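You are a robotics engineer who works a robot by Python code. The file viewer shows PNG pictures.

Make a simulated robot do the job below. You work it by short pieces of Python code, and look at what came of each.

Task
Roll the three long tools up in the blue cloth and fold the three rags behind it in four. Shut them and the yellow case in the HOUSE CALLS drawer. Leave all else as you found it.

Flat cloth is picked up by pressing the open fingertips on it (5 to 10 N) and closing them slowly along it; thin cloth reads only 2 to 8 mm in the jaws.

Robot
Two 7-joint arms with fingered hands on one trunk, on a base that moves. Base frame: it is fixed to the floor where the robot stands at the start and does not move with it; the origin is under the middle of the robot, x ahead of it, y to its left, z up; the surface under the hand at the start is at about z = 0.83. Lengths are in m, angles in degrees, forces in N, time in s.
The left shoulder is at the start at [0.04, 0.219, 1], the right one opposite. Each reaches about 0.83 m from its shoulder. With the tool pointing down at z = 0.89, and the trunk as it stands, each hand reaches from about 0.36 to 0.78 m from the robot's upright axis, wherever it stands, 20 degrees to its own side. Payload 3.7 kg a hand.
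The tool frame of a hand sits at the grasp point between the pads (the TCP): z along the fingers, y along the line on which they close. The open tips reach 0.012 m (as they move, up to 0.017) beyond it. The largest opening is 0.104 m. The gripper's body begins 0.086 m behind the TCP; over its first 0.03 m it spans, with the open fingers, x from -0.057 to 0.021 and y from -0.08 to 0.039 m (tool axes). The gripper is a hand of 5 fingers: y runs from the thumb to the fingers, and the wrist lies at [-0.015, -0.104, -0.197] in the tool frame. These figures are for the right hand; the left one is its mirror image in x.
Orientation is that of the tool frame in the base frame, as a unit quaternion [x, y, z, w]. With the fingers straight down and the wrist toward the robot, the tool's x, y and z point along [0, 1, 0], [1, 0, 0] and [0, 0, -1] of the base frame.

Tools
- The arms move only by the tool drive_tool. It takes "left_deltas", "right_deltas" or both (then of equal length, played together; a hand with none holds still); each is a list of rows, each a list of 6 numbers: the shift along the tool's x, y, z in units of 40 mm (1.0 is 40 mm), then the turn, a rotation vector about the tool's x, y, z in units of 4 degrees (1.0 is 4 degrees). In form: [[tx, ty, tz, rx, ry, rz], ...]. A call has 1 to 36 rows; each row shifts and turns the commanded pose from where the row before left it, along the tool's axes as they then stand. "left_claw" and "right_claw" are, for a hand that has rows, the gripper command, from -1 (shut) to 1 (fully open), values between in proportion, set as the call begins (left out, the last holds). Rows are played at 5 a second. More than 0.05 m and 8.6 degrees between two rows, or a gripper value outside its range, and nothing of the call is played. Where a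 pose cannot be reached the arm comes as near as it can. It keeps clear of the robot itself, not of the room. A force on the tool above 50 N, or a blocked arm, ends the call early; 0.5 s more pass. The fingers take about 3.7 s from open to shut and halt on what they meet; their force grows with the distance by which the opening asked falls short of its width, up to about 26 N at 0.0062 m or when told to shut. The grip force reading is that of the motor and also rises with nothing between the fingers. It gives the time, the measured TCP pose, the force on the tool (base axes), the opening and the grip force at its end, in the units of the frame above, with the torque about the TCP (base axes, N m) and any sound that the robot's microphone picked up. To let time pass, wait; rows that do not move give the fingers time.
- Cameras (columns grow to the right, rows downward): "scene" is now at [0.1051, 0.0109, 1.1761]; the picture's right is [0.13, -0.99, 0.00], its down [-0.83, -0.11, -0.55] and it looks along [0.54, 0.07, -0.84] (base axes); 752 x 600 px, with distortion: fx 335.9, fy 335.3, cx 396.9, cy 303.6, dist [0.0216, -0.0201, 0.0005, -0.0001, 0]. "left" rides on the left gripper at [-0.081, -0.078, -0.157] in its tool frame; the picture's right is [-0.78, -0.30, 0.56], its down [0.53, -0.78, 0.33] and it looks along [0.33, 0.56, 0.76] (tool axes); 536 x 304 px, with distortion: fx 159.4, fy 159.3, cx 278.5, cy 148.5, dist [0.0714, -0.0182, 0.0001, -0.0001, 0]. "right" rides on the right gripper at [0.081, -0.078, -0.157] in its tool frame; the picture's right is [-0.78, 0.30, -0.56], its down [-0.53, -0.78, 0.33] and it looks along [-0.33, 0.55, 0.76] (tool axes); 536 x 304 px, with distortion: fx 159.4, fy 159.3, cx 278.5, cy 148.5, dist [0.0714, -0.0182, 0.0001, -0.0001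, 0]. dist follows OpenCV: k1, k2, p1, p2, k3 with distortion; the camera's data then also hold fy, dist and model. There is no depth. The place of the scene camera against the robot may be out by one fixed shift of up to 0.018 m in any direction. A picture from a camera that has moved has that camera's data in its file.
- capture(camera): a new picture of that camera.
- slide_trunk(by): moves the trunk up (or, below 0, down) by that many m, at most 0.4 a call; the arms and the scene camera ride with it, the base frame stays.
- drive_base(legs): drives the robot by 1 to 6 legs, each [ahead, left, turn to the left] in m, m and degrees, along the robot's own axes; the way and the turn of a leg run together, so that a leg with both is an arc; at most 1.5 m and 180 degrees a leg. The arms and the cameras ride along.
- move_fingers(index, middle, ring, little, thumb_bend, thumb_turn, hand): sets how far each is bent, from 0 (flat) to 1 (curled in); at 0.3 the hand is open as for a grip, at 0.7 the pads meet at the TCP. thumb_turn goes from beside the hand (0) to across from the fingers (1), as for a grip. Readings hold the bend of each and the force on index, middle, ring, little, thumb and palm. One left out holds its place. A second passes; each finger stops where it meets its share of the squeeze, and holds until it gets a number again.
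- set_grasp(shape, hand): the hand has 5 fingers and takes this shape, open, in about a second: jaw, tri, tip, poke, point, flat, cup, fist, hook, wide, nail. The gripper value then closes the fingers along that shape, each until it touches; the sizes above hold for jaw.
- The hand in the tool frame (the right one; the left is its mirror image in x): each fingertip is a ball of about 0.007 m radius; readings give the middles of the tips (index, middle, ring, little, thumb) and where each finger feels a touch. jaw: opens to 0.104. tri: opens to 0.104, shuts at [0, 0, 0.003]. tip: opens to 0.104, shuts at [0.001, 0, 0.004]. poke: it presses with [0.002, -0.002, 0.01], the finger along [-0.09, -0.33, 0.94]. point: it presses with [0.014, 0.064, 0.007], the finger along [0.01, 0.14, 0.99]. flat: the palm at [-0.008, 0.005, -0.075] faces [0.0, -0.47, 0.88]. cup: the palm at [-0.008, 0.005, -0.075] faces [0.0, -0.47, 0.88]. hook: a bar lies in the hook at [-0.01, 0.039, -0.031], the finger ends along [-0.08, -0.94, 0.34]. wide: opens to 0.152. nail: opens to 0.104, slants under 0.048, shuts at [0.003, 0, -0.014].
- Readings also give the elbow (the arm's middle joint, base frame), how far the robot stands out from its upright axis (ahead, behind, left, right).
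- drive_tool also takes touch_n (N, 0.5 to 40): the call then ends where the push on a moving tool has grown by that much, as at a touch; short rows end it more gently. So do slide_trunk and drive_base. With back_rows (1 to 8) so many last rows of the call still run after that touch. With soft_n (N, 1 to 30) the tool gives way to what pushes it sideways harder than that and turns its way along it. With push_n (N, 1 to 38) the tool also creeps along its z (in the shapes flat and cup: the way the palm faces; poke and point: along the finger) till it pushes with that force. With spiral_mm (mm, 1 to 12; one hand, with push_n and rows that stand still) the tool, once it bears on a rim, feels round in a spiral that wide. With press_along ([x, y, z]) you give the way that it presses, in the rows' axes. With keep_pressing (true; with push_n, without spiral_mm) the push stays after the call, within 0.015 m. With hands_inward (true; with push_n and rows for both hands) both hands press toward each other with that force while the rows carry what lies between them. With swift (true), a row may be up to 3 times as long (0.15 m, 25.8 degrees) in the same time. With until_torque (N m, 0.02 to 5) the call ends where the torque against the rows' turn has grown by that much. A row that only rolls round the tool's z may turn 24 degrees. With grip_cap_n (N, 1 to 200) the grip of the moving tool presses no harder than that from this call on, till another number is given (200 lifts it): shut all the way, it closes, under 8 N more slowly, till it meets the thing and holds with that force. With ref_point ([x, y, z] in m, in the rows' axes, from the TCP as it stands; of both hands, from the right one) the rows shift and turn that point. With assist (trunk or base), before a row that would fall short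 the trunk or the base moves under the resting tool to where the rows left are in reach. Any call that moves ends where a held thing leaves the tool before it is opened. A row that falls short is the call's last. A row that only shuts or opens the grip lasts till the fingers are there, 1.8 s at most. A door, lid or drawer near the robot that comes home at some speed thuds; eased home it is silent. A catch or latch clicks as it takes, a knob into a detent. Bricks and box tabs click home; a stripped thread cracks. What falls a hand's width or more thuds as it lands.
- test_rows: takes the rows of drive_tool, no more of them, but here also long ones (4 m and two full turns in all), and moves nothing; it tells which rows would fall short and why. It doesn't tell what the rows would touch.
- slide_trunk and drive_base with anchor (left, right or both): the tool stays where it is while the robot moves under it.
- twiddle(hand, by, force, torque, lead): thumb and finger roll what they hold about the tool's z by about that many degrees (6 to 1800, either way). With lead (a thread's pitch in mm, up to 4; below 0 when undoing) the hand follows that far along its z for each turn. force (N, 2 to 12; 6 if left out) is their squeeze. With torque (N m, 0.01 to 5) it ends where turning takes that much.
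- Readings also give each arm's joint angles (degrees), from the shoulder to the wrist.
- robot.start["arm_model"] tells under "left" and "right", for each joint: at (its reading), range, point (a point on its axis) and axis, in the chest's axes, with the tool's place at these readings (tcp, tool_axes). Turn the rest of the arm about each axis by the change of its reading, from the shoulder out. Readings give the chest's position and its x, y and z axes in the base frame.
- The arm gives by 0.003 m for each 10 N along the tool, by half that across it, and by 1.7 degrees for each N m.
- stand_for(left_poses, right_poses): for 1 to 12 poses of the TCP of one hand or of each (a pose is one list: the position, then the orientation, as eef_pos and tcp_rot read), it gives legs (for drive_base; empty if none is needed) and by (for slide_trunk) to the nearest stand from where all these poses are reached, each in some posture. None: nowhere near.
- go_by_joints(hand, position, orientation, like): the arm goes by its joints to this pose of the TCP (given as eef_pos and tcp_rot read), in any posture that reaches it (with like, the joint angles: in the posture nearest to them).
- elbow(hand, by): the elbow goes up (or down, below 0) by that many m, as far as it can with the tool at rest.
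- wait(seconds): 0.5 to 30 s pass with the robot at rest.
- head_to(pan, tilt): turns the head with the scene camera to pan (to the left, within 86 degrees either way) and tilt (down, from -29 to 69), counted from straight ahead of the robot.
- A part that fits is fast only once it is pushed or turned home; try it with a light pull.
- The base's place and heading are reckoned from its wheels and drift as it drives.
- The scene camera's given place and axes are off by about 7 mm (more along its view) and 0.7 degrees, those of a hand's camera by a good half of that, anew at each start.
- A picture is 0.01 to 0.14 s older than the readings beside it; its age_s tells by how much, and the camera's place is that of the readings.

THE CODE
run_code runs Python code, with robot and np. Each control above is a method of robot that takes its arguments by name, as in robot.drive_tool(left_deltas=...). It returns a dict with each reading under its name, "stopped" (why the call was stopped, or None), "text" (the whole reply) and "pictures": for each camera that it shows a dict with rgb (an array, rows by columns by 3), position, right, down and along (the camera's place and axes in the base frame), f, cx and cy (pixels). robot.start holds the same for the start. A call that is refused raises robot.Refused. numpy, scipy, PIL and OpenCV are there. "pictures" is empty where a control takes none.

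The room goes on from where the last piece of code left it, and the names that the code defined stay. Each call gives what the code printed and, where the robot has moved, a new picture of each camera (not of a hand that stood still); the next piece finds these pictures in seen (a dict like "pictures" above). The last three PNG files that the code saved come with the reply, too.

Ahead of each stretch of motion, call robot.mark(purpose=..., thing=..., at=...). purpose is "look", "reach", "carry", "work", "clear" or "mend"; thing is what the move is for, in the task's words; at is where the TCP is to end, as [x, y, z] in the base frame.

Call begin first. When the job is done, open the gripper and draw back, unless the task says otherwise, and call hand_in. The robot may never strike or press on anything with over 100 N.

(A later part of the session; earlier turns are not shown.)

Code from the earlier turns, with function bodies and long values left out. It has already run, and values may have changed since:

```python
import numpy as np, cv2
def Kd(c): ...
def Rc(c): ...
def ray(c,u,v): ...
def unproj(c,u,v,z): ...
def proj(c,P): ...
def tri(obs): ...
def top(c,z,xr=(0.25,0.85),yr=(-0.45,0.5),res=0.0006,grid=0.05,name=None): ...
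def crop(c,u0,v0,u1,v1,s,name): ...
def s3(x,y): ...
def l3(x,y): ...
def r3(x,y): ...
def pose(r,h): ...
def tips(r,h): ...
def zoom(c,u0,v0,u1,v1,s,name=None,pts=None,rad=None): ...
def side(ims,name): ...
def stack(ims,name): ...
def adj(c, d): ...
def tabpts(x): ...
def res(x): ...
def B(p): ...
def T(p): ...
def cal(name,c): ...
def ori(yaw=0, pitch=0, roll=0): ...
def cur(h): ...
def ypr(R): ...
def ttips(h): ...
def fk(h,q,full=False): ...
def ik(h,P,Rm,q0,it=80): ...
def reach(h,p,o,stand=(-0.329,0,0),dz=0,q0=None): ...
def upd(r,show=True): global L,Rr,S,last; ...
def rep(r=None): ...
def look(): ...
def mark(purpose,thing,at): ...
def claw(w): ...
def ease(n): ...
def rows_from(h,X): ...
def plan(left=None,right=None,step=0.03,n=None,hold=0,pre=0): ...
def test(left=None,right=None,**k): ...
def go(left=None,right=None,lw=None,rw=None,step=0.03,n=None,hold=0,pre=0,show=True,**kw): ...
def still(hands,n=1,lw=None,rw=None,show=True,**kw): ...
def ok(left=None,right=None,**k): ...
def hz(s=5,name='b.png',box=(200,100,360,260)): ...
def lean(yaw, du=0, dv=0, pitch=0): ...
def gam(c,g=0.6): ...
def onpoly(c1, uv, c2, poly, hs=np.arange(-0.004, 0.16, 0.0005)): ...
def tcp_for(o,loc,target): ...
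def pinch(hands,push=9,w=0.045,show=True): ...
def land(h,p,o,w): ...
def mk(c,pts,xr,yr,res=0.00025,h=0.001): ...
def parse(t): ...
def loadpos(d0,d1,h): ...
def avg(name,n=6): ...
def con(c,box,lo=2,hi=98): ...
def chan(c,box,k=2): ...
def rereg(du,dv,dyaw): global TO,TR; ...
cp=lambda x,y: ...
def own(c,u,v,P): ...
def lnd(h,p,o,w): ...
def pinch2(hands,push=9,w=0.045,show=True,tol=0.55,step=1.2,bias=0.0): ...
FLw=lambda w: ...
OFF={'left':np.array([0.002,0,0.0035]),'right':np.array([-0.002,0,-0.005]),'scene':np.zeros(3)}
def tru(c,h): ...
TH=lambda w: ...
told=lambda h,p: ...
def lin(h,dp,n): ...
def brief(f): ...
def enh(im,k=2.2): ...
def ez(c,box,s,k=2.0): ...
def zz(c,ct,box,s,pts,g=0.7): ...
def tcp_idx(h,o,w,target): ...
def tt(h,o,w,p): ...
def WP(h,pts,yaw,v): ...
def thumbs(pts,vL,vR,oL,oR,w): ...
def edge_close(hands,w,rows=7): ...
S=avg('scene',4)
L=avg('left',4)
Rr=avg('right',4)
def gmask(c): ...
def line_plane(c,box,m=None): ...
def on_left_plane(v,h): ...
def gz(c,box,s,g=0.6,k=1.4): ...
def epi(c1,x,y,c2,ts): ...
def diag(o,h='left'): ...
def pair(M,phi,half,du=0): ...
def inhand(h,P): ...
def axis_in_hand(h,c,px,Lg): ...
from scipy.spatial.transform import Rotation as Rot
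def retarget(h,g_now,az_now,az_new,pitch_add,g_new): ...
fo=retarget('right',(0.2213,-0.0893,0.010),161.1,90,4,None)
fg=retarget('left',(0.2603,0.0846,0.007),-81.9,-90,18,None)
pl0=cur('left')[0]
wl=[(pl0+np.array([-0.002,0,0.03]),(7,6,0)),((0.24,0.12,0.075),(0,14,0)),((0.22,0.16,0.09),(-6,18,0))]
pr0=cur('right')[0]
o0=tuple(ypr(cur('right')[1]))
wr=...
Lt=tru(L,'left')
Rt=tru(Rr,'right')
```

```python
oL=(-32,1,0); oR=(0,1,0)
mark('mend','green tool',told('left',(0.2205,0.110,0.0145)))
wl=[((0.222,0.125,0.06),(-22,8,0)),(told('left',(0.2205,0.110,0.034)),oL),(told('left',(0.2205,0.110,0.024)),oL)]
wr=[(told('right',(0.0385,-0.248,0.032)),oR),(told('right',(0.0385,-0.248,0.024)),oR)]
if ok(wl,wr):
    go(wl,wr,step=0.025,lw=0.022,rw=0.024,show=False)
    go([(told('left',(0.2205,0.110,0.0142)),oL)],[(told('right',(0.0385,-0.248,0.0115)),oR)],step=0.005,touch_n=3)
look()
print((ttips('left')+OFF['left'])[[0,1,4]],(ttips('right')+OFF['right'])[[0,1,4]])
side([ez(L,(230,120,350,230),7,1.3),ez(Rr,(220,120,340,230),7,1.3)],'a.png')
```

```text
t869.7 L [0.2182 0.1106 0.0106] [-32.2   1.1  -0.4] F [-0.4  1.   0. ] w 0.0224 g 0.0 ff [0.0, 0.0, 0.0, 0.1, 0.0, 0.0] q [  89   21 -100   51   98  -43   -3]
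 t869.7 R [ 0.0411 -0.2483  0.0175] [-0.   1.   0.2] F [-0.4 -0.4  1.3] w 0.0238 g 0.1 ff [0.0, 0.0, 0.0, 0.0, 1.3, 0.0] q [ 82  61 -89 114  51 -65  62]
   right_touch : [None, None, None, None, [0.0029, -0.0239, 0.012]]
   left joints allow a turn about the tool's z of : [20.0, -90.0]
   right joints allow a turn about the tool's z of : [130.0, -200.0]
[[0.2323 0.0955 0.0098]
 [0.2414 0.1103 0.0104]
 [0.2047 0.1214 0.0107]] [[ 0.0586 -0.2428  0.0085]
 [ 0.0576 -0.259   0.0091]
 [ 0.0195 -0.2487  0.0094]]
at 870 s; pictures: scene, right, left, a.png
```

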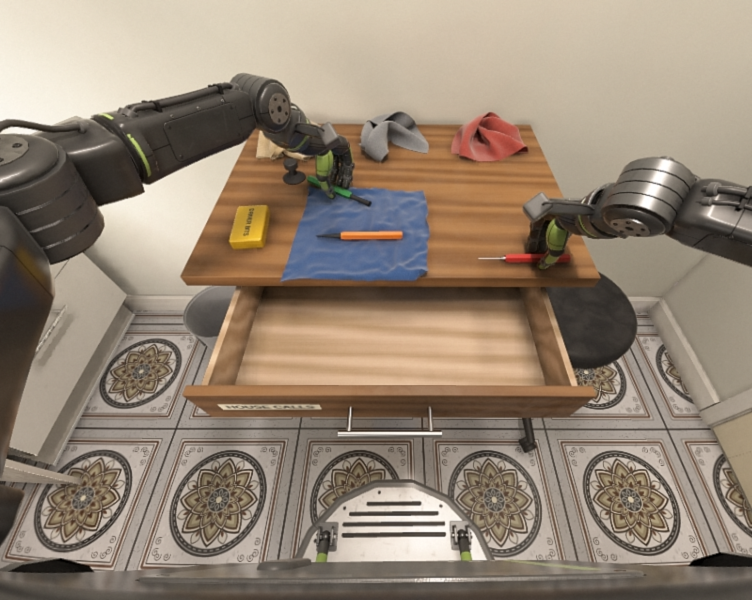

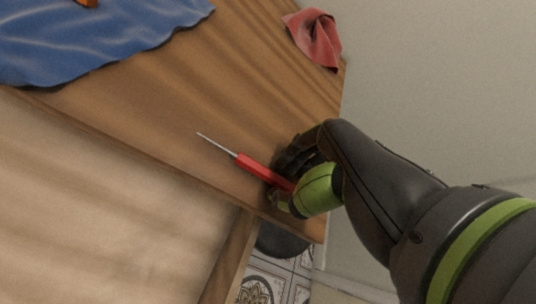

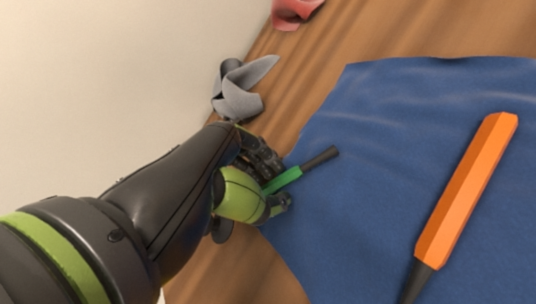

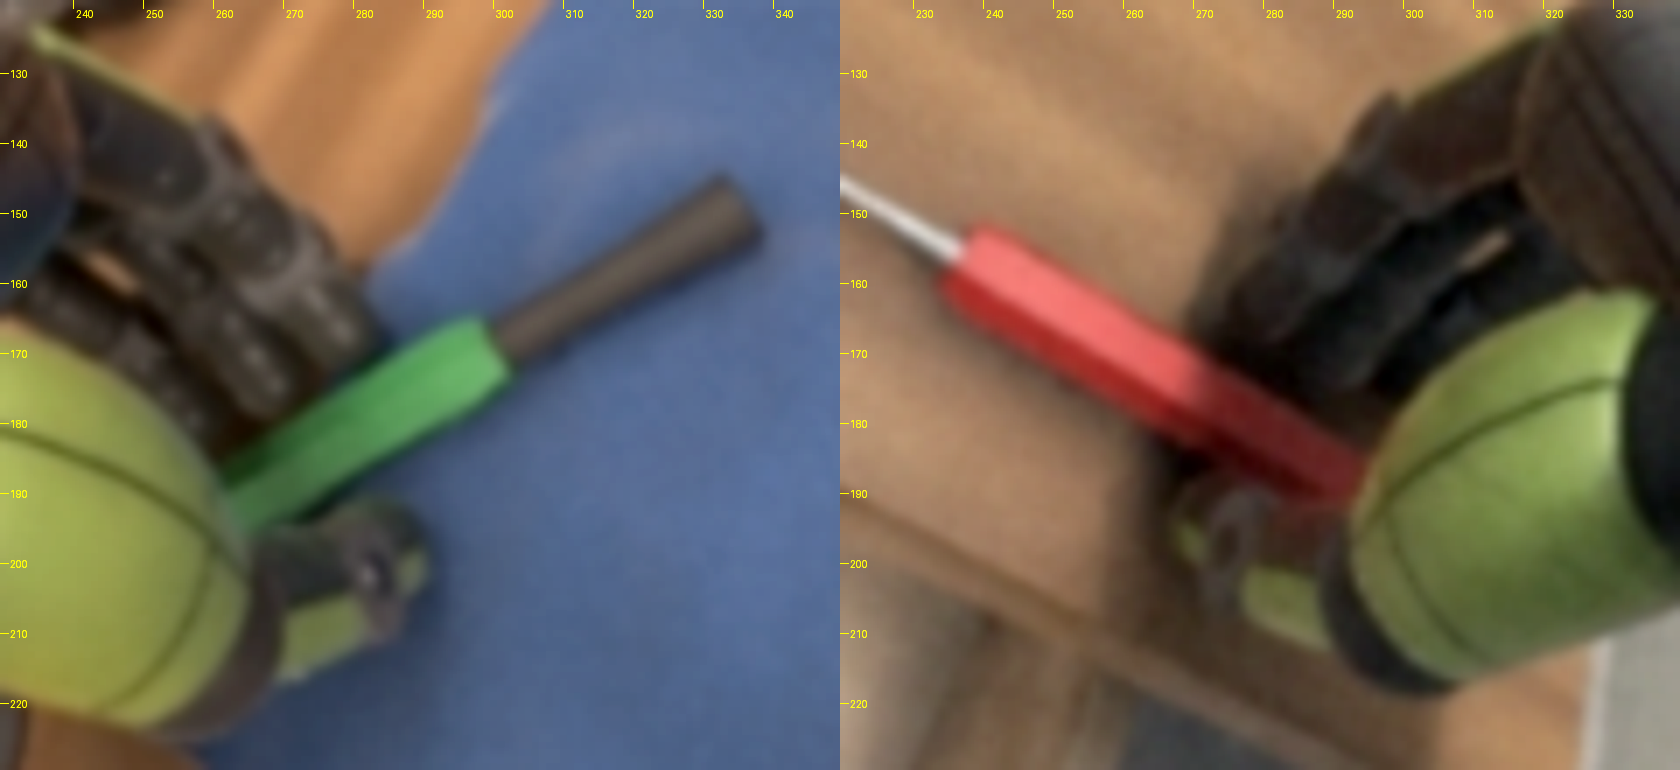

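```python
r=still(['left','right'],7,lw=0,rw=0,grip_cap_n=8)
pl0=cur('left')[0]; pr0=cur('right')[0]
mark('carry','green tool',(0.075,0.082,0.018))
go([(pl0+np.array([-0.003,0,0.018]),oL)],[(pr0+np.array([0.002,0,0.018]),oR)],step=0.008)
look(); Lt=tru(L,'left'); Rt=tru(Rr,'right')
side([ez(L,(230,120,360,230),7,1.3),ez(Rr,(185,110,340,230),6,1.3)],'a.png')
ez(S,(290,160,590,280),6,1.2).save('b.png')
```

```text
t872.0 L [0.2182 0.1103 0.0112] [-32.4   1.1  -0.3] F [0.1 0.8 1.7] w 0.007 g 5.3 ff [3.2, 1.0, 1.1, 0.0, 4.8, 0.0] q [  89   20 -100   51   98  -43   -3]
 t872.0 R [ 0.0412 -0.2478  0.0177] [0.1 1.  0.2] F [-0.1 -0.4  2.8] w 0.0086 g 8.0 ff [4.6, 1.2, 2.1, 0.1, 8.1, 0.1] q [ 82  60 -89 114  51 -65  62]
   left_mean force : [0.08, 0.82, 1.24]
   left_touch : [[-0.0076, 0.0062, 0.0056], [0.0115, 0.0051, 0.0063], [0.0269, 0.0035, 0.0041], None, [-0.0003, -0.0079, 0.0053]]
   right_mean force : [-0.37, -0.36, 2.64]
   right_touch : [[0.006, 0.0059, 0.0047], [-0.0102, 0.0046, 0.0058], [-0.0281, 0.0039, 0.0032], None, [0.0007, -0.0094, 0.0046]]
   left joints allow a turn about the tool's z of : [20.0, -90.0]
   right joints allow a turn about the tool's z of : [130.0, -200.0]
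STOPPED: stopped in row 4 (left hand): the held thing left the tool; the commanded pose is now the measured one
 t873.1 L [0.2148 0.1106 0.0281] [-31.9   0.9  -0.2] F [-0.1  1.   0.1] w 0.0 g 3.3 ff [0.1, 0.0, 0.0, 0.1, 0.0, 0.1] q [  91   22 -100   54   97  -45    0]
 t873.1 R [ 0.0434 -0.248   0.0339] [-0.2  0.9 -0.2] F [ 0.3 -0.5 -0.2] w 0.0097 g 8.5 ff [4.7, 1.0, 1.6, 0.1, 7.2, 0.1] q [ 84  60 -88 114  54 -67  61]
   right_touch : [[0.0059, 0.0065, 0.0051], [-0.0109, 0.0045, 0.0035], [-0.0271, 0.0021, 0.0025], None, [0.0001, -0.0094, 0.0043]]
   left joints allow a turn about the tool's z of : [30.0, -90.0]
   right joints allow a turn about the tool's z of : [130.0, -200.0]
   stopped in row 4 (left hand) : the held thing left the tool; the commanded pose is now the measured one
at 873 s; pictures: scene, right, left, a.png, b.png
```

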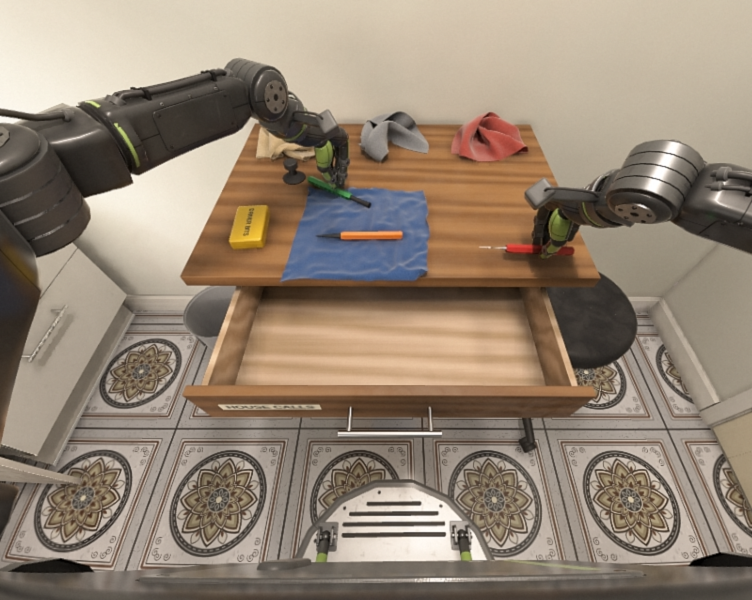

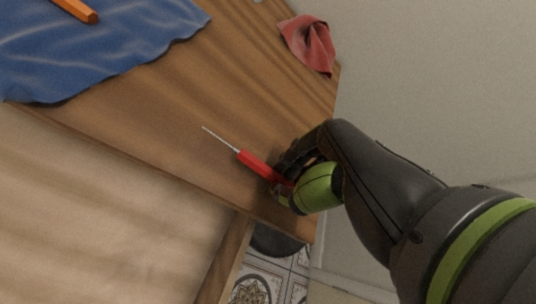

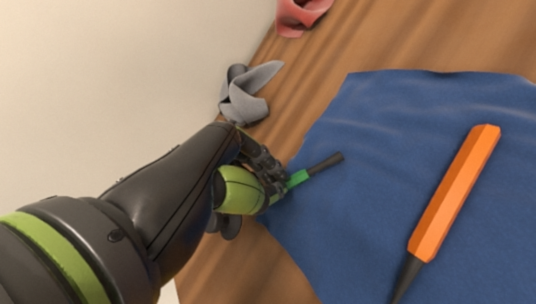

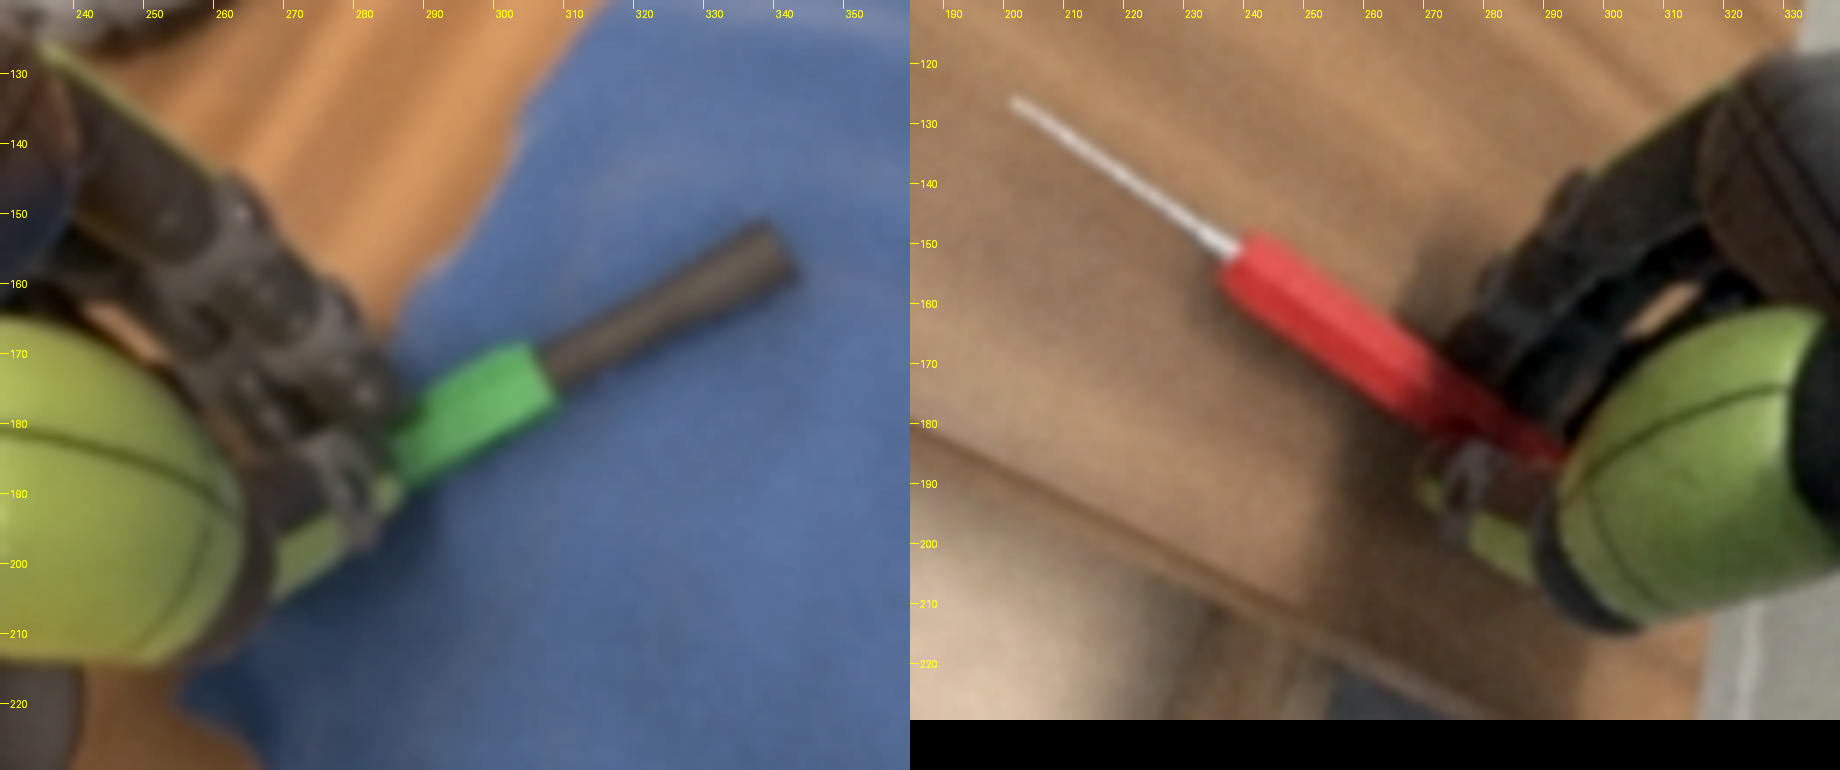

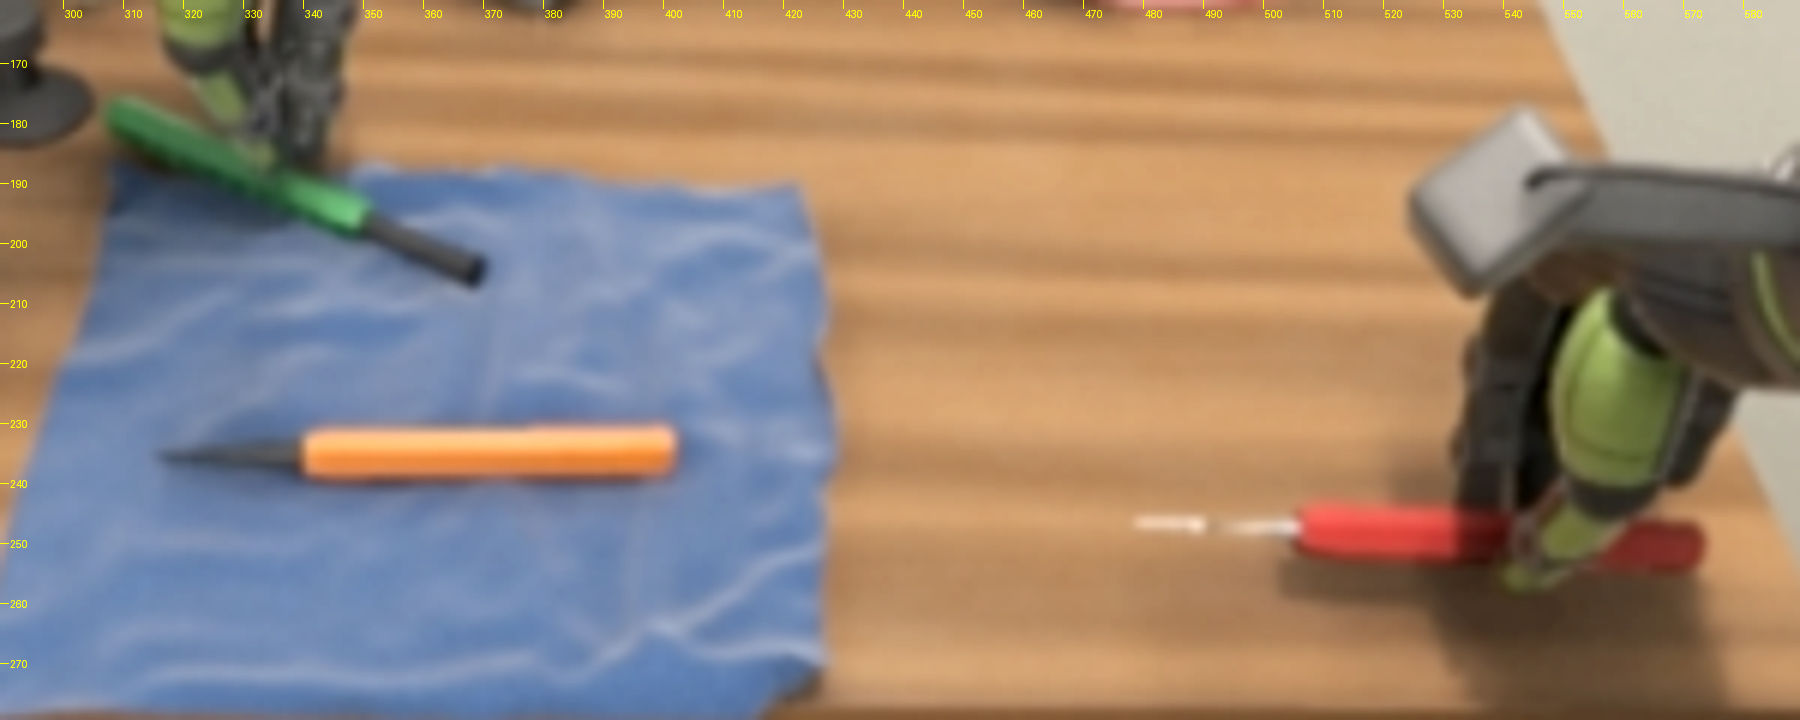

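```python
Lt=tru(L,'left')
print(unproj(Lt,306,173,0.008),unproj(Lt,341,155,0.008),unproj(S,308,179,0.007),unproj(S,368,205,0.008))
oL=(-32,-3,0)
mark('mend','green tool',told('left',(0.217,0.110,0.013)))
go([(told('left',(0.2175,0.1105,0.028)),oL),(told('left',(0.2175,0.1105,0.0145)),oL)],pre=2,n=4,lw=0.021,touch_n=3,show=False)
pa=[float(x) for x in cur('left')[1].inv().apply([0,0,-1])]
r=still(['left'],3,push_n=4,press_along=pa)
r=still(['left'],7,lw=0,grip_cap_n=7,push_n=4,press_along=pa)
look()
ez(L,(230,120,360,230),7,1.3).save('a.png')
```

```text
[0.2026 0.0856 0.008 ] [0.1767 0.0474 0.008 ] [0.2594 0.1747 0.007 ] [0.1757 0.0462 0.008 ]
 t876.8 L [0.2155 0.11   0.0071] [-31.8  -3.1  -0.1] F [0.  1.1 2.8] w 0.0227 g 0.0 ff [0.0, 0.1, 0.0, 0.0, 0.1, 0.1] q [ 89  18 -99  46  98 -48  -4]
 t876.8 R [ 0.0431 -0.2484  0.0336] [-0.2  1.1  0. ] F [ 0.2 -0.3 -0.1] w 0.0092 g 7.7 ff [4.6, 0.9, 1.3, 0.1, 7.0, 0.0] q [ 84  60 -88 114  53 -67  61]
   left_mean force : [0.18, 0.94, 1.09]
   right_mean force : [0.04, -0.35, -0.18]
   right_touch : [[0.0053, 0.0054, 0.005], [-0.0106, 0.0049, 0.0052], [-0.0273, 0.0025, 0.0021], None, [-0.0009, -0.0088, 0.0045]]
   left joints allow a turn about the tool's z of : [20.0, -80.0]
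 t879.0 L [0.2157 0.1098 0.0068] [-31.8  -3.1  -0.1] F [-0.4  1.   4.3] w 0.0116 g 6.9 ff [4.1, 1.5, 0.9, 0.0, 6.6, 0.1] q [ 89  17 -99  46  98 -48  -4]
 t879.0 R [ 0.043  -0.2484  0.0337] [-0.2  1.1  0. ] F [ 0.1 -0.3 -0.2] w 0.0092 g 7.9 ff [4.7, 1.0, 1.0, 0.1, 6.9, 0.1] q [ 84  60 -88 114  54 -67  61]
   left_mean force : [0.24, 1.01, 4.07]
   left_touch : [[-0.0066, 0.0074, 0.004], [0.0113, 0.0046, 0.0033], [0.0277, 0.0021, 0.0016], None, [-0.0002, -0.0084, 0.0021]]
   right_mean force : [0.07, -0.36, -0.2]
   right_touch : [[0.006, 0.0051, 0.0048], [-0.0109, 0.0042, 0.0046], [-0.0273, 0.004, 0.0019], None, [0.0001, -0.0092, 0.0039]]
   left joints allow a turn about the tool's z of : [20.0, -80.0]
at 879 s; pictures: scene, left, a.png
```

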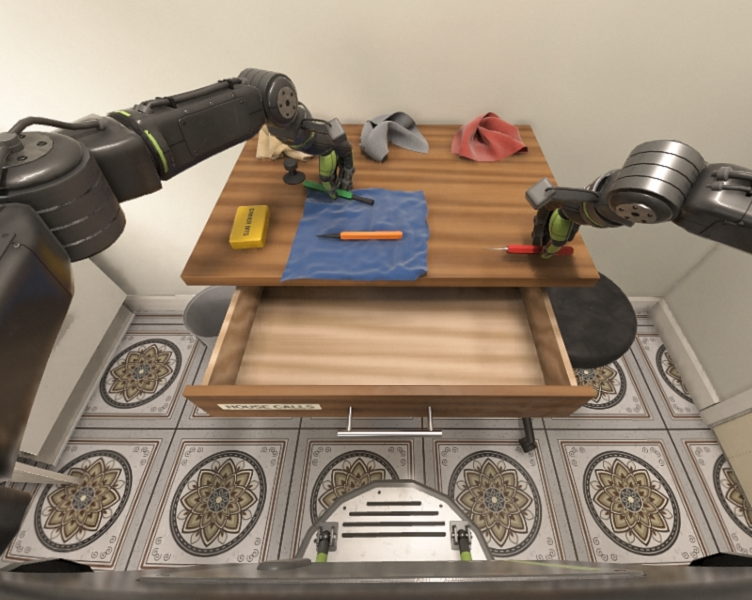

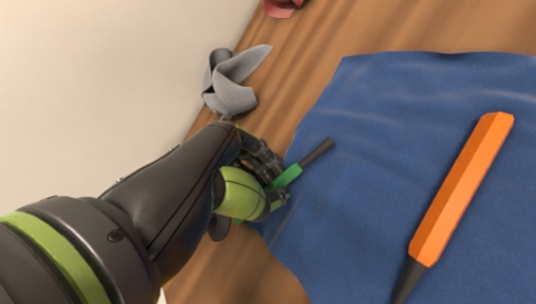

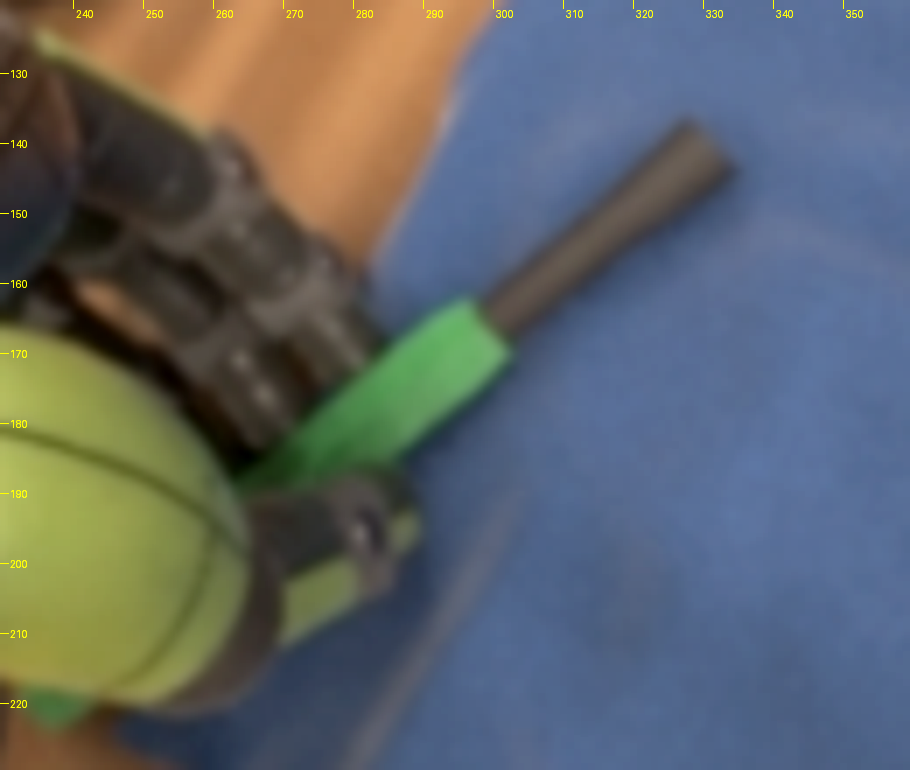

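```python
pl0=cur('left')[0]
mark('carry','green tool',(0.075,0.082,0.018))
go([(pl0+np.array([-0.004,0,0.02]),oL)],step=0.008)
look(); Lt=tru(L,'left'); Rt=tru(Rr,'right')
side([ez(L,(230,120,360,230),7,1.3),ez(S,(290,160,390,230),9,1.2)],'a.png')
```

```text
t880.1 L [0.2116 0.1108 0.0249] [-31.8  -3.1   0. ] F [-0.3  1.  -0.2] w 0.0113 g 7.3 ff [3.6, 1.7, 0.9, 0.0, 6.2, 0.0] q [ 91  19 -99  49  97 -50  -2]
 t880.1 R [ 0.0433 -0.2484  0.0336] [-0.2  1.1  0. ] F [ 0.1 -0.4 -0.2] w 0.0092 g 7.8 ff [4.7, 1.0, 1.1, 0.0, 6.8, 0.0] q [ 84  60 -88 114  54 -67  61]
   left_touch : [[-0.0074, 0.0088, 0.0041], [0.0116, 0.0046, 0.0037], [0.0269, 0.0019, 0.0013], None, [0.0005, -0.0082, 0.003]]
   right_touch : [[0.0061, 0.005, 0.0057], [-0.0104, 0.0055, 0.005], [-0.0273, 0.0034, 0.0016], None, [-0.0012, -0.0092, 0.0034]]
   left joints allow a turn about the tool's z of : [20.0, -80.0]
at 880 s; pictures: scene, left, a.png
```

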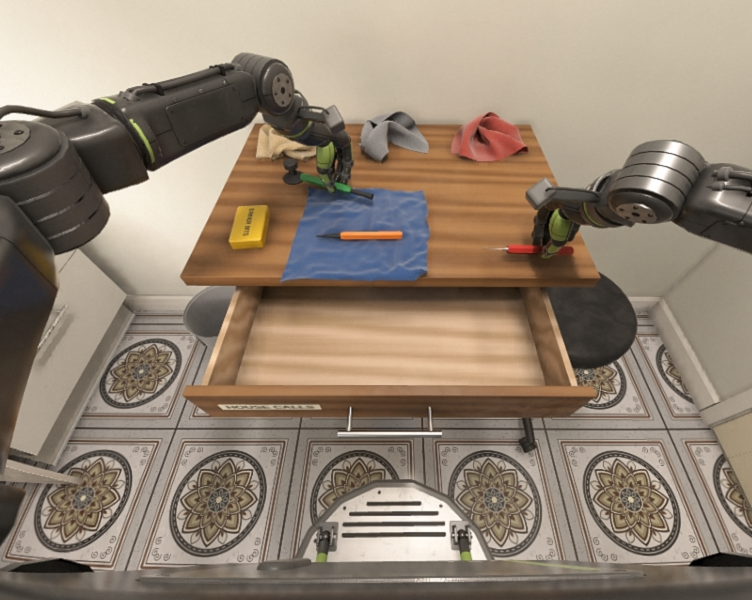

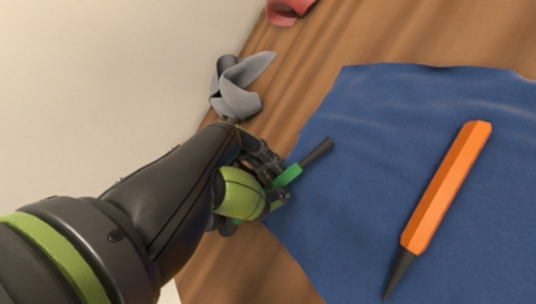

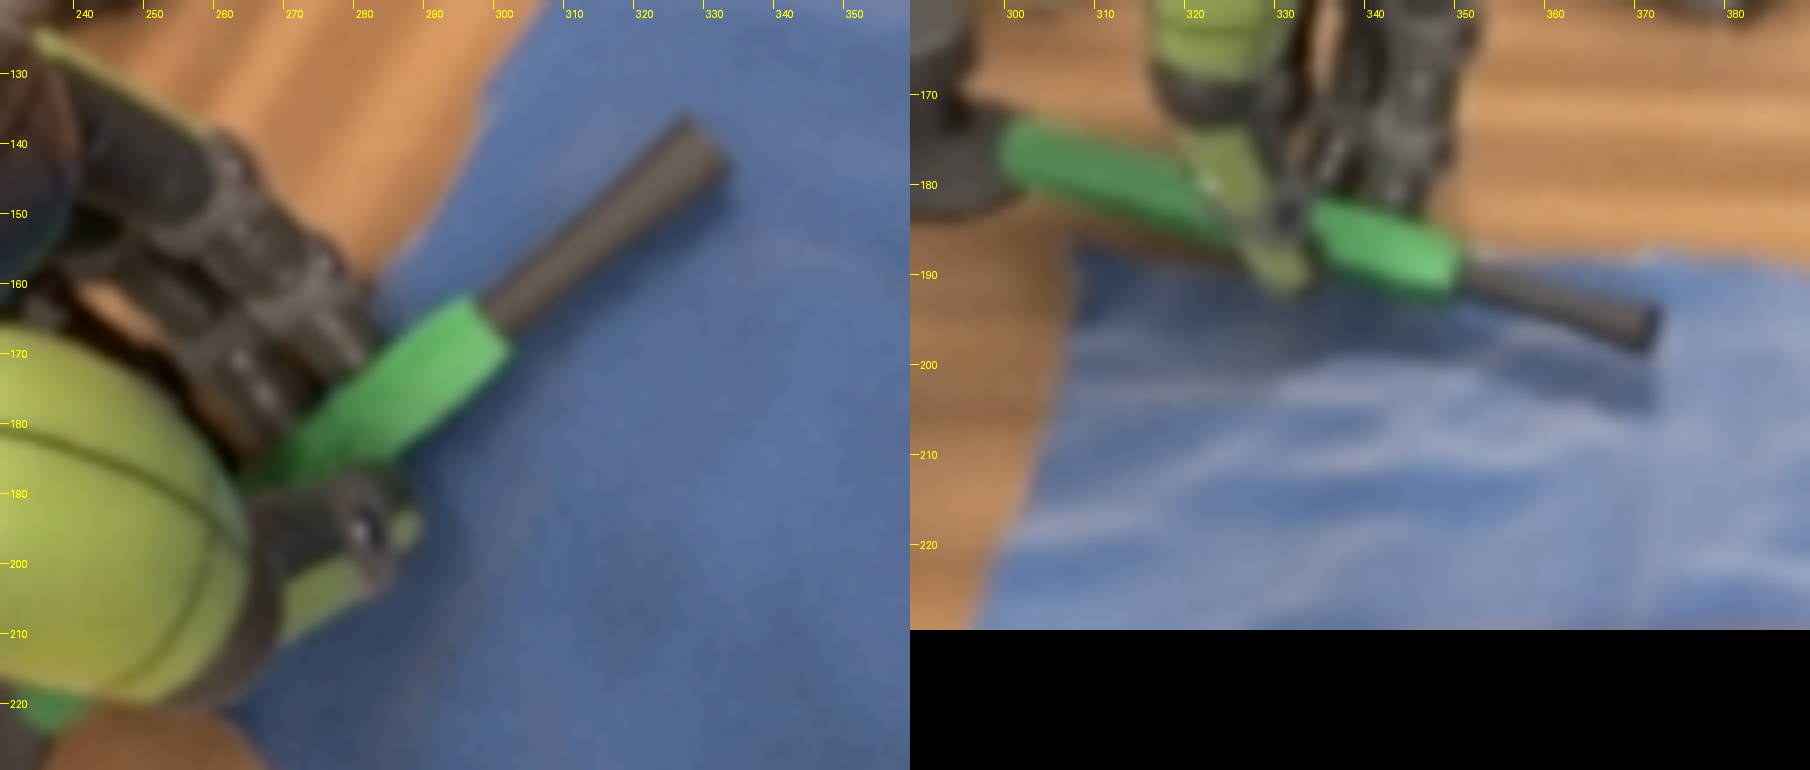

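```python
tip,e=tri([(S,372,196.5),(Lt,331,139.5)]); t_=ttips('left')+OFF['left']; g=(t_[4]+0.65*t_[0]+0.35*t_[1])/2
d=tip-g; az=np.degrees(np.arctan2(d[1],d[0])); print(tip,e,g,az,np.linalg.norm(d),np.degrees(np.arcsin(d[2]/np.linalg.norm(d))))
fg=retarget('left',g,az,-90,26,None); vg=-0.019+np.linalg.norm(d)
wl=[((0.17,0.09,0.045),(-22,6,0)),fg((0.09,vg+0.004,0.042)),fg((0.0745,vg,0.026)),fg((0.0745,vg,0.0165))]
print(wl[-1])
if ok(left=wl):
    go(left=wl[:3],step=0.03,show=False); go(left=wl[3:],step=0.005,touch_n=1.5)
look(); Lt=tru(L,'left')
print((ttips('left')+OFF['left'])[[0,1,4]])
side([top(gam(c,0.8),0.012,(-0.02,0.16),(-0.09,0.2),res=0.00035,grid=0.025) for c in (S,Lt)],'a.png')
```

```text
[0.1848 0.0387 0.0206] [0.0009, 0.0009] [0.2129 0.111  0.025 ] -111.26666931068115 0.07761830945262892 -3.2456863517925614
(array([0.0717, 0.0587, 0.0165]), (np.float64(-9.5), np.float64(22.5), np.float64(4.6)))
 t883.4 L [0.0713 0.0591 0.016 ] [-9.1 22.8  4.9] F [-0.2  1.2  0. ] w 0.0113 g 6.9 ff [3.6, 1.6, 0.8, 0.0, 6.2, 0.0] q [  91   30 -110  114   19  -71   95]
 t883.4 R [ 0.0432 -0.2483  0.0336] [-0.2  1.1  0. ] F [-0.  -0.5 -0.4] w 0.01 g 7.7 ff [4.8, 0.8, 0.8, 0.0, 6.6, 0.1] q [ 84  60 -88 114  54 -67  61]
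   left_touch : [[-0.0075, 0.008, 0.0052], [0.011, 0.0053, 0.0041], [0.027, 0.0025, 0.0024], None, [0.0002, -0.0088, 0.0033]]
   right_touch : [[0.0065, 0.0062, 0.0047], [-0.0106, 0.0044, 0.0041], [-0.0272, 0.0028, 0.0019], None, [-0.0004, -0.0091, 0.0033]]
   left joints allow a turn about the tool's z of : [60.0, -100.0]
[[0.0862 0.051  0.0205]
 [0.0863 0.0691 0.0214]
 [0.0621 0.0607 0.0114]]
at 883 s; pictures: scene, left, a.png
```

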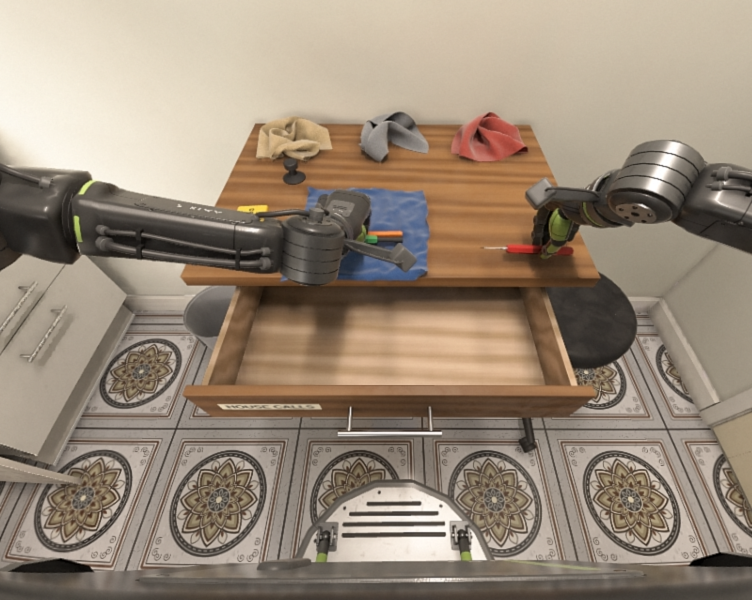

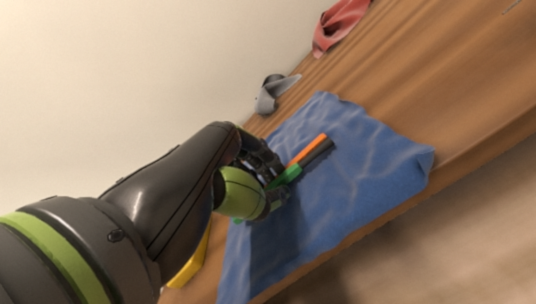

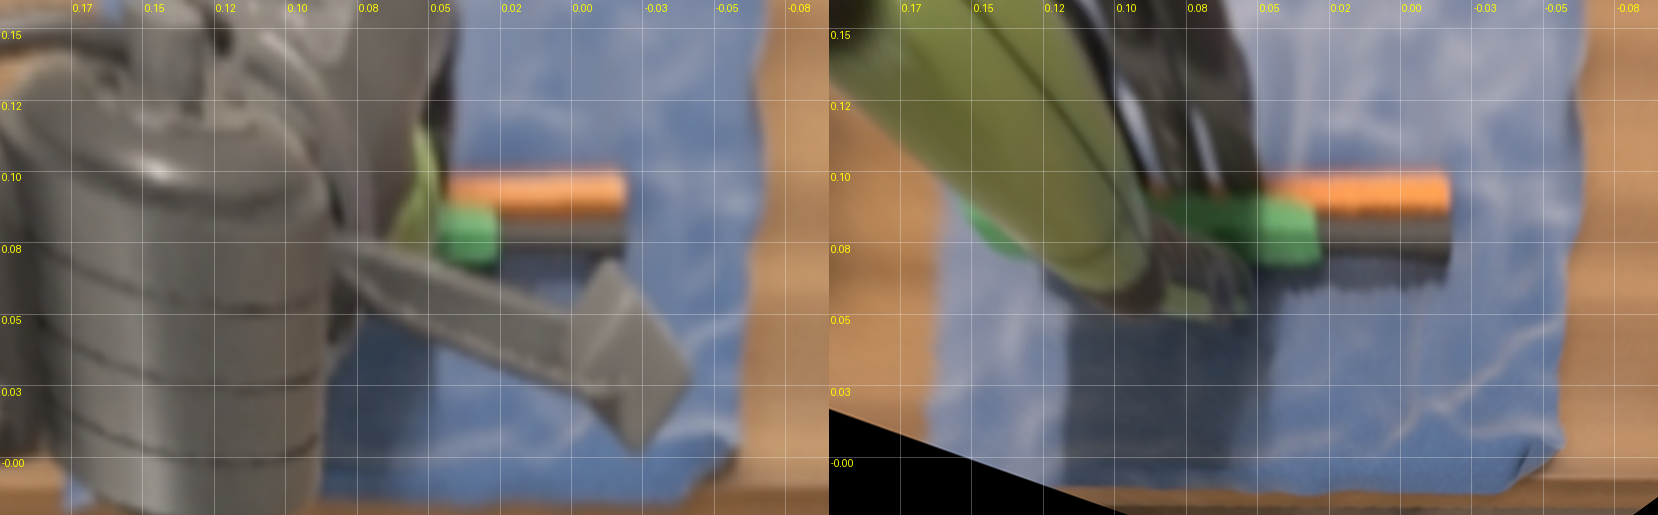

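```python
look(); Rt=tru(Rr,'right')
tip,e=tri([(S,478.5,246.5),(Rt,202,126.5)]); t_=ttips('right')+OFF['right']; g=(t_[4]+0.65*t_[0]+0.35*t_[1])/2
d=tip-g; az=np.degrees(np.arctan2(d[1],d[0])); print(tip,e,g,az,np.linalg.norm(d),np.degrees(np.arcsin(d[2]/np.linalg.norm(d))))
fr_=retarget('right',g,az,90,22,None); vr=0.139-np.linalg.norm(d)
mark('clear','green tool',(0.04,0.22,0.08))
pl0=cur('left')[0]; o0=tuple(ypr(cur('left')[1]))
go(left=[(pl0+np.array([0,0,0.001]),o0)],n=1,hold=2,lw=0.021,show=False)
wl=[(pl0+np.array([-0.004,0.002,0.03]),o0),((0.05,0.17,0.085),(-14,26,0)),((0.04,0.235,0.095),(-18,28,-4))]
wr=[((0.046,-0.235,0.05),(0,4,0)),((0.055,-0.12,0.058),(0,14,0)),fr_((0.058,vr-0.012,0.045))]
mark('carry','red tool',fr_((0.0605,vr,0.016))[0])
if ok(wl,wr,step=0.035): go(wl,wr,step=0.035)
look(); Lt=tru(L,'left'); Rt=tru(Rr,'right')
side([top(gam(c,0.8),0.010,(-0.02,0.16),(-0.09,0.2),res=0.00035,grid=0.025) for c in (Lt,Rt)],'a.png')
```

```text
[ 0.0485 -0.148   0.0233] [0.0, 0.0] [ 0.0393 -0.2479  0.0254] 84.72888091360423 0.10031882667243712 -1.1940162897362876
 t888.1 L [0.041  0.2359 0.094 ] [-18.3  28.   -4.4] F [-0.2  1.3 -0.3] w 0.0208 g 0.1 ff [0.1, 0.0, 0.1, 0.0, 0.0, 0.0] q [ 104   75 -113  125   28  -31   72]
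 t888.1 R [0.0603 0.0265 0.0531] [ 4.5 22.8 -1.9] F [-0.1 -0.4 -0.2] w 0.01 g 7.4 ff [4.8, 0.6, 1.0, 0.0, 6.4, 0.1] q [ 81  17 -93 108  21 -87  89]
   right_touch : [[0.0066, 0.0064, 0.0052], [-0.0104, 0.0049, 0.0036], [-0.027, 0.0037, 0.002], None, [-0.0002, -0.0093, 0.0039]]
   left joints allow a turn about the tool's z of : [20.0, -130.0]
   right joints allow a turn about the tool's z of : [100.0, -70.0]
at 888 s; pictures: scene, right, left, a.png
```

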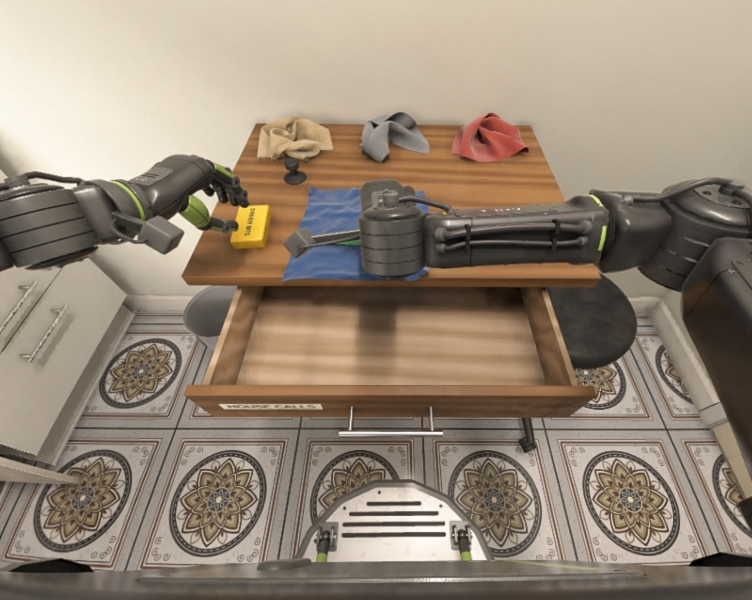

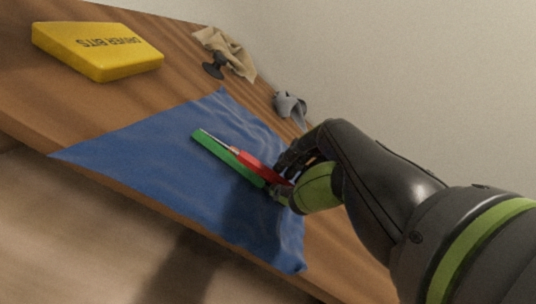

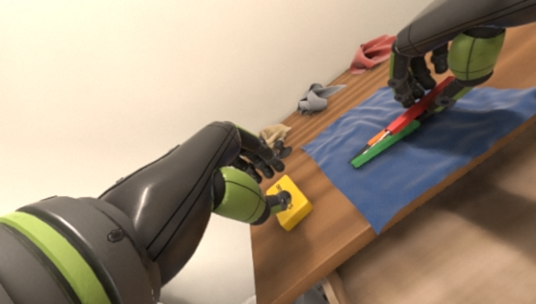

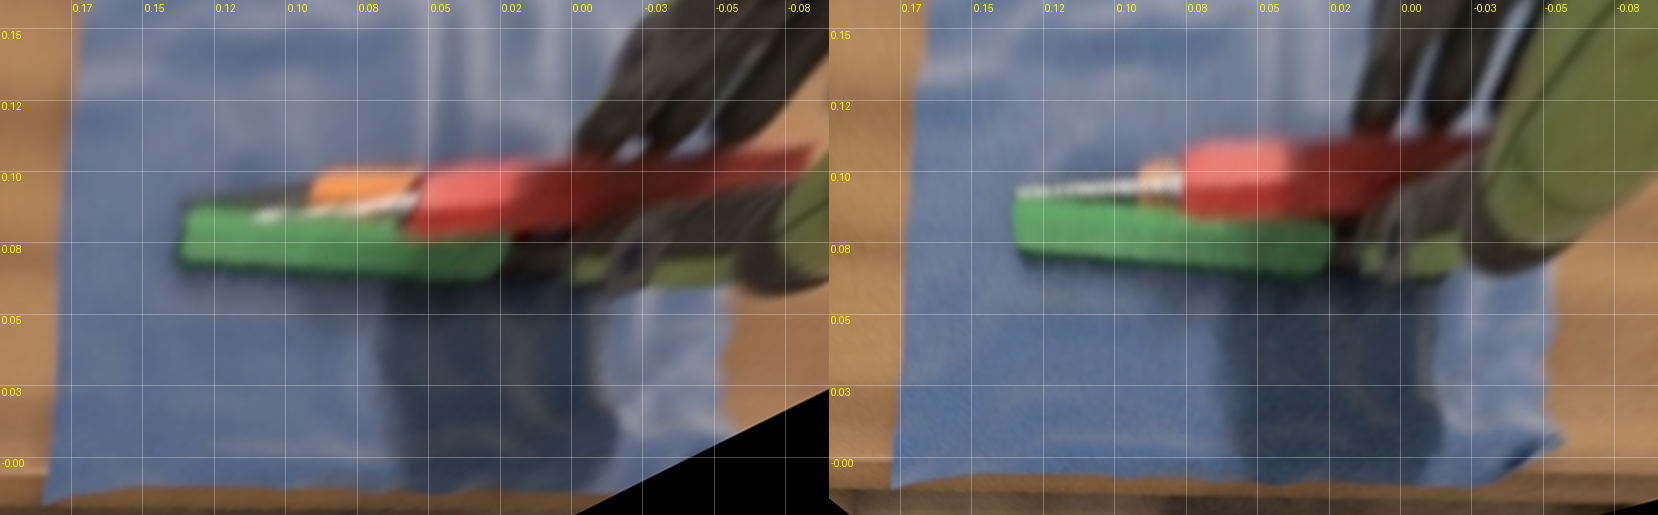

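```python
fr_=retarget('right',cur('right')[0]*0+(lambda t:(t[4]+0.65*t[0]+0.35*t[1])/2)(ttips('right')+OFF['right']),90,88.5,0,None)
go(right=[fr_((0.0575,vr-0.002,0.028)),fr_((0.0575,vr,0.0165))],step=0.008,touch_n=1.5)
print((ttips('right')+OFF['right'])[[0,1,4]])
mark('clear','red tool',(0.03,-0.045,0.06))
pr0=cur('right')[0]; o0=tuple(ypr(cur('right')[1]))
go(right=[(pr0+np.array([0,0,0.001]),o0)],n=1,hold=2,rw=0.021,show=False)
mark('reach','blue cloth',(0.03,-0.04,0.05))
w=0.055
wr=[(pr0+np.array([-0.003,-0.002,0.028]),o0),(tt('right',(9,32,0),w,(0.012,-0.036,0.036)),(9,32,0))]
wl=[(tt('left',(-9,32,0),w,(0.012,0.170,0.036)),(-9,32,0))]
if ok(wl,wr,step=0.025): go(wl,wr,step=0.025,lw=w,rw=w,grip_cap_n=200)
look(); Lt=tru(L,'left'); Rt=tru(Rr,'right')
side([top(gam(c,0.8),0.006,(-0.04,0.14),(-0.09,0.21),res=0.00035,grid=0.025) for c in (Lt,Rt)],'a.png')
top(gam(S,0.8),0.005,(-0.05,0.27),(-0.1,0.22),res=0.0004,grid=0.025,name='b.png')
```

```text
t889.9 L [0.0409 0.2358 0.0945] [-18.3  28.1  -4.4] F [-0.3  1.2 -0.1] w 0.0208 g 0.1 ff [0.1, 0.1, 0.0, 0.0, 0.1, 0.1] q [ 104   75 -113  125   28  -31   72]
 t889.9 R [0.0605 0.0383 0.0262] [ 3.3 23.2 -2.1] F [-0.3 -0.4  0.9] w 0.01 g 8.2 ff [5.7, 0.5, 1.0, 0.1, 6.4, 0.0] q [ 78  14 -94 104  17 -88  91]
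   right_touch : [[0.0075, 0.0068, 0.0056], [-0.0106, 0.0053, 0.0036], [-0.0269, 0.0035, 0.0024], None, [0.0003, -0.0084, 0.0039]]
   right joints allow a turn about the tool's z of : [100.0, -70.0]
[[0.0691 0.0454 0.0219]
 [0.0705 0.027  0.0234]
 [0.0463 0.0377 0.0126]]
 t892.8 L [0.0378 0.1648 0.0541] [-8.9 32.   0.1] F [-0.1  1.2 -0.2] w 0.0537 g 0.1 ff [0.1, 0.0, 0.0, 0.1, 0.0, 0.0] q [  89   57 -109  130    2  -63   96]
 t892.8 R [ 0.0413 -0.0322  0.0621] [ 8.9 31.4  0.3] F [-0.2 -0.1  0.3] w 0.0529 g 0.1 ff [0.0, 0.1, 0.0, 0.0, 0.0, 0.1] q [ 80  32 -96 123   8 -82  92]
   left joints allow a turn about the tool's z of : [60.0, -90.0]
   right joints allow a turn about the tool's z of : [80.0, -90.0]
at 893 s; pictures: scene, right, left, a.png, b.png
```

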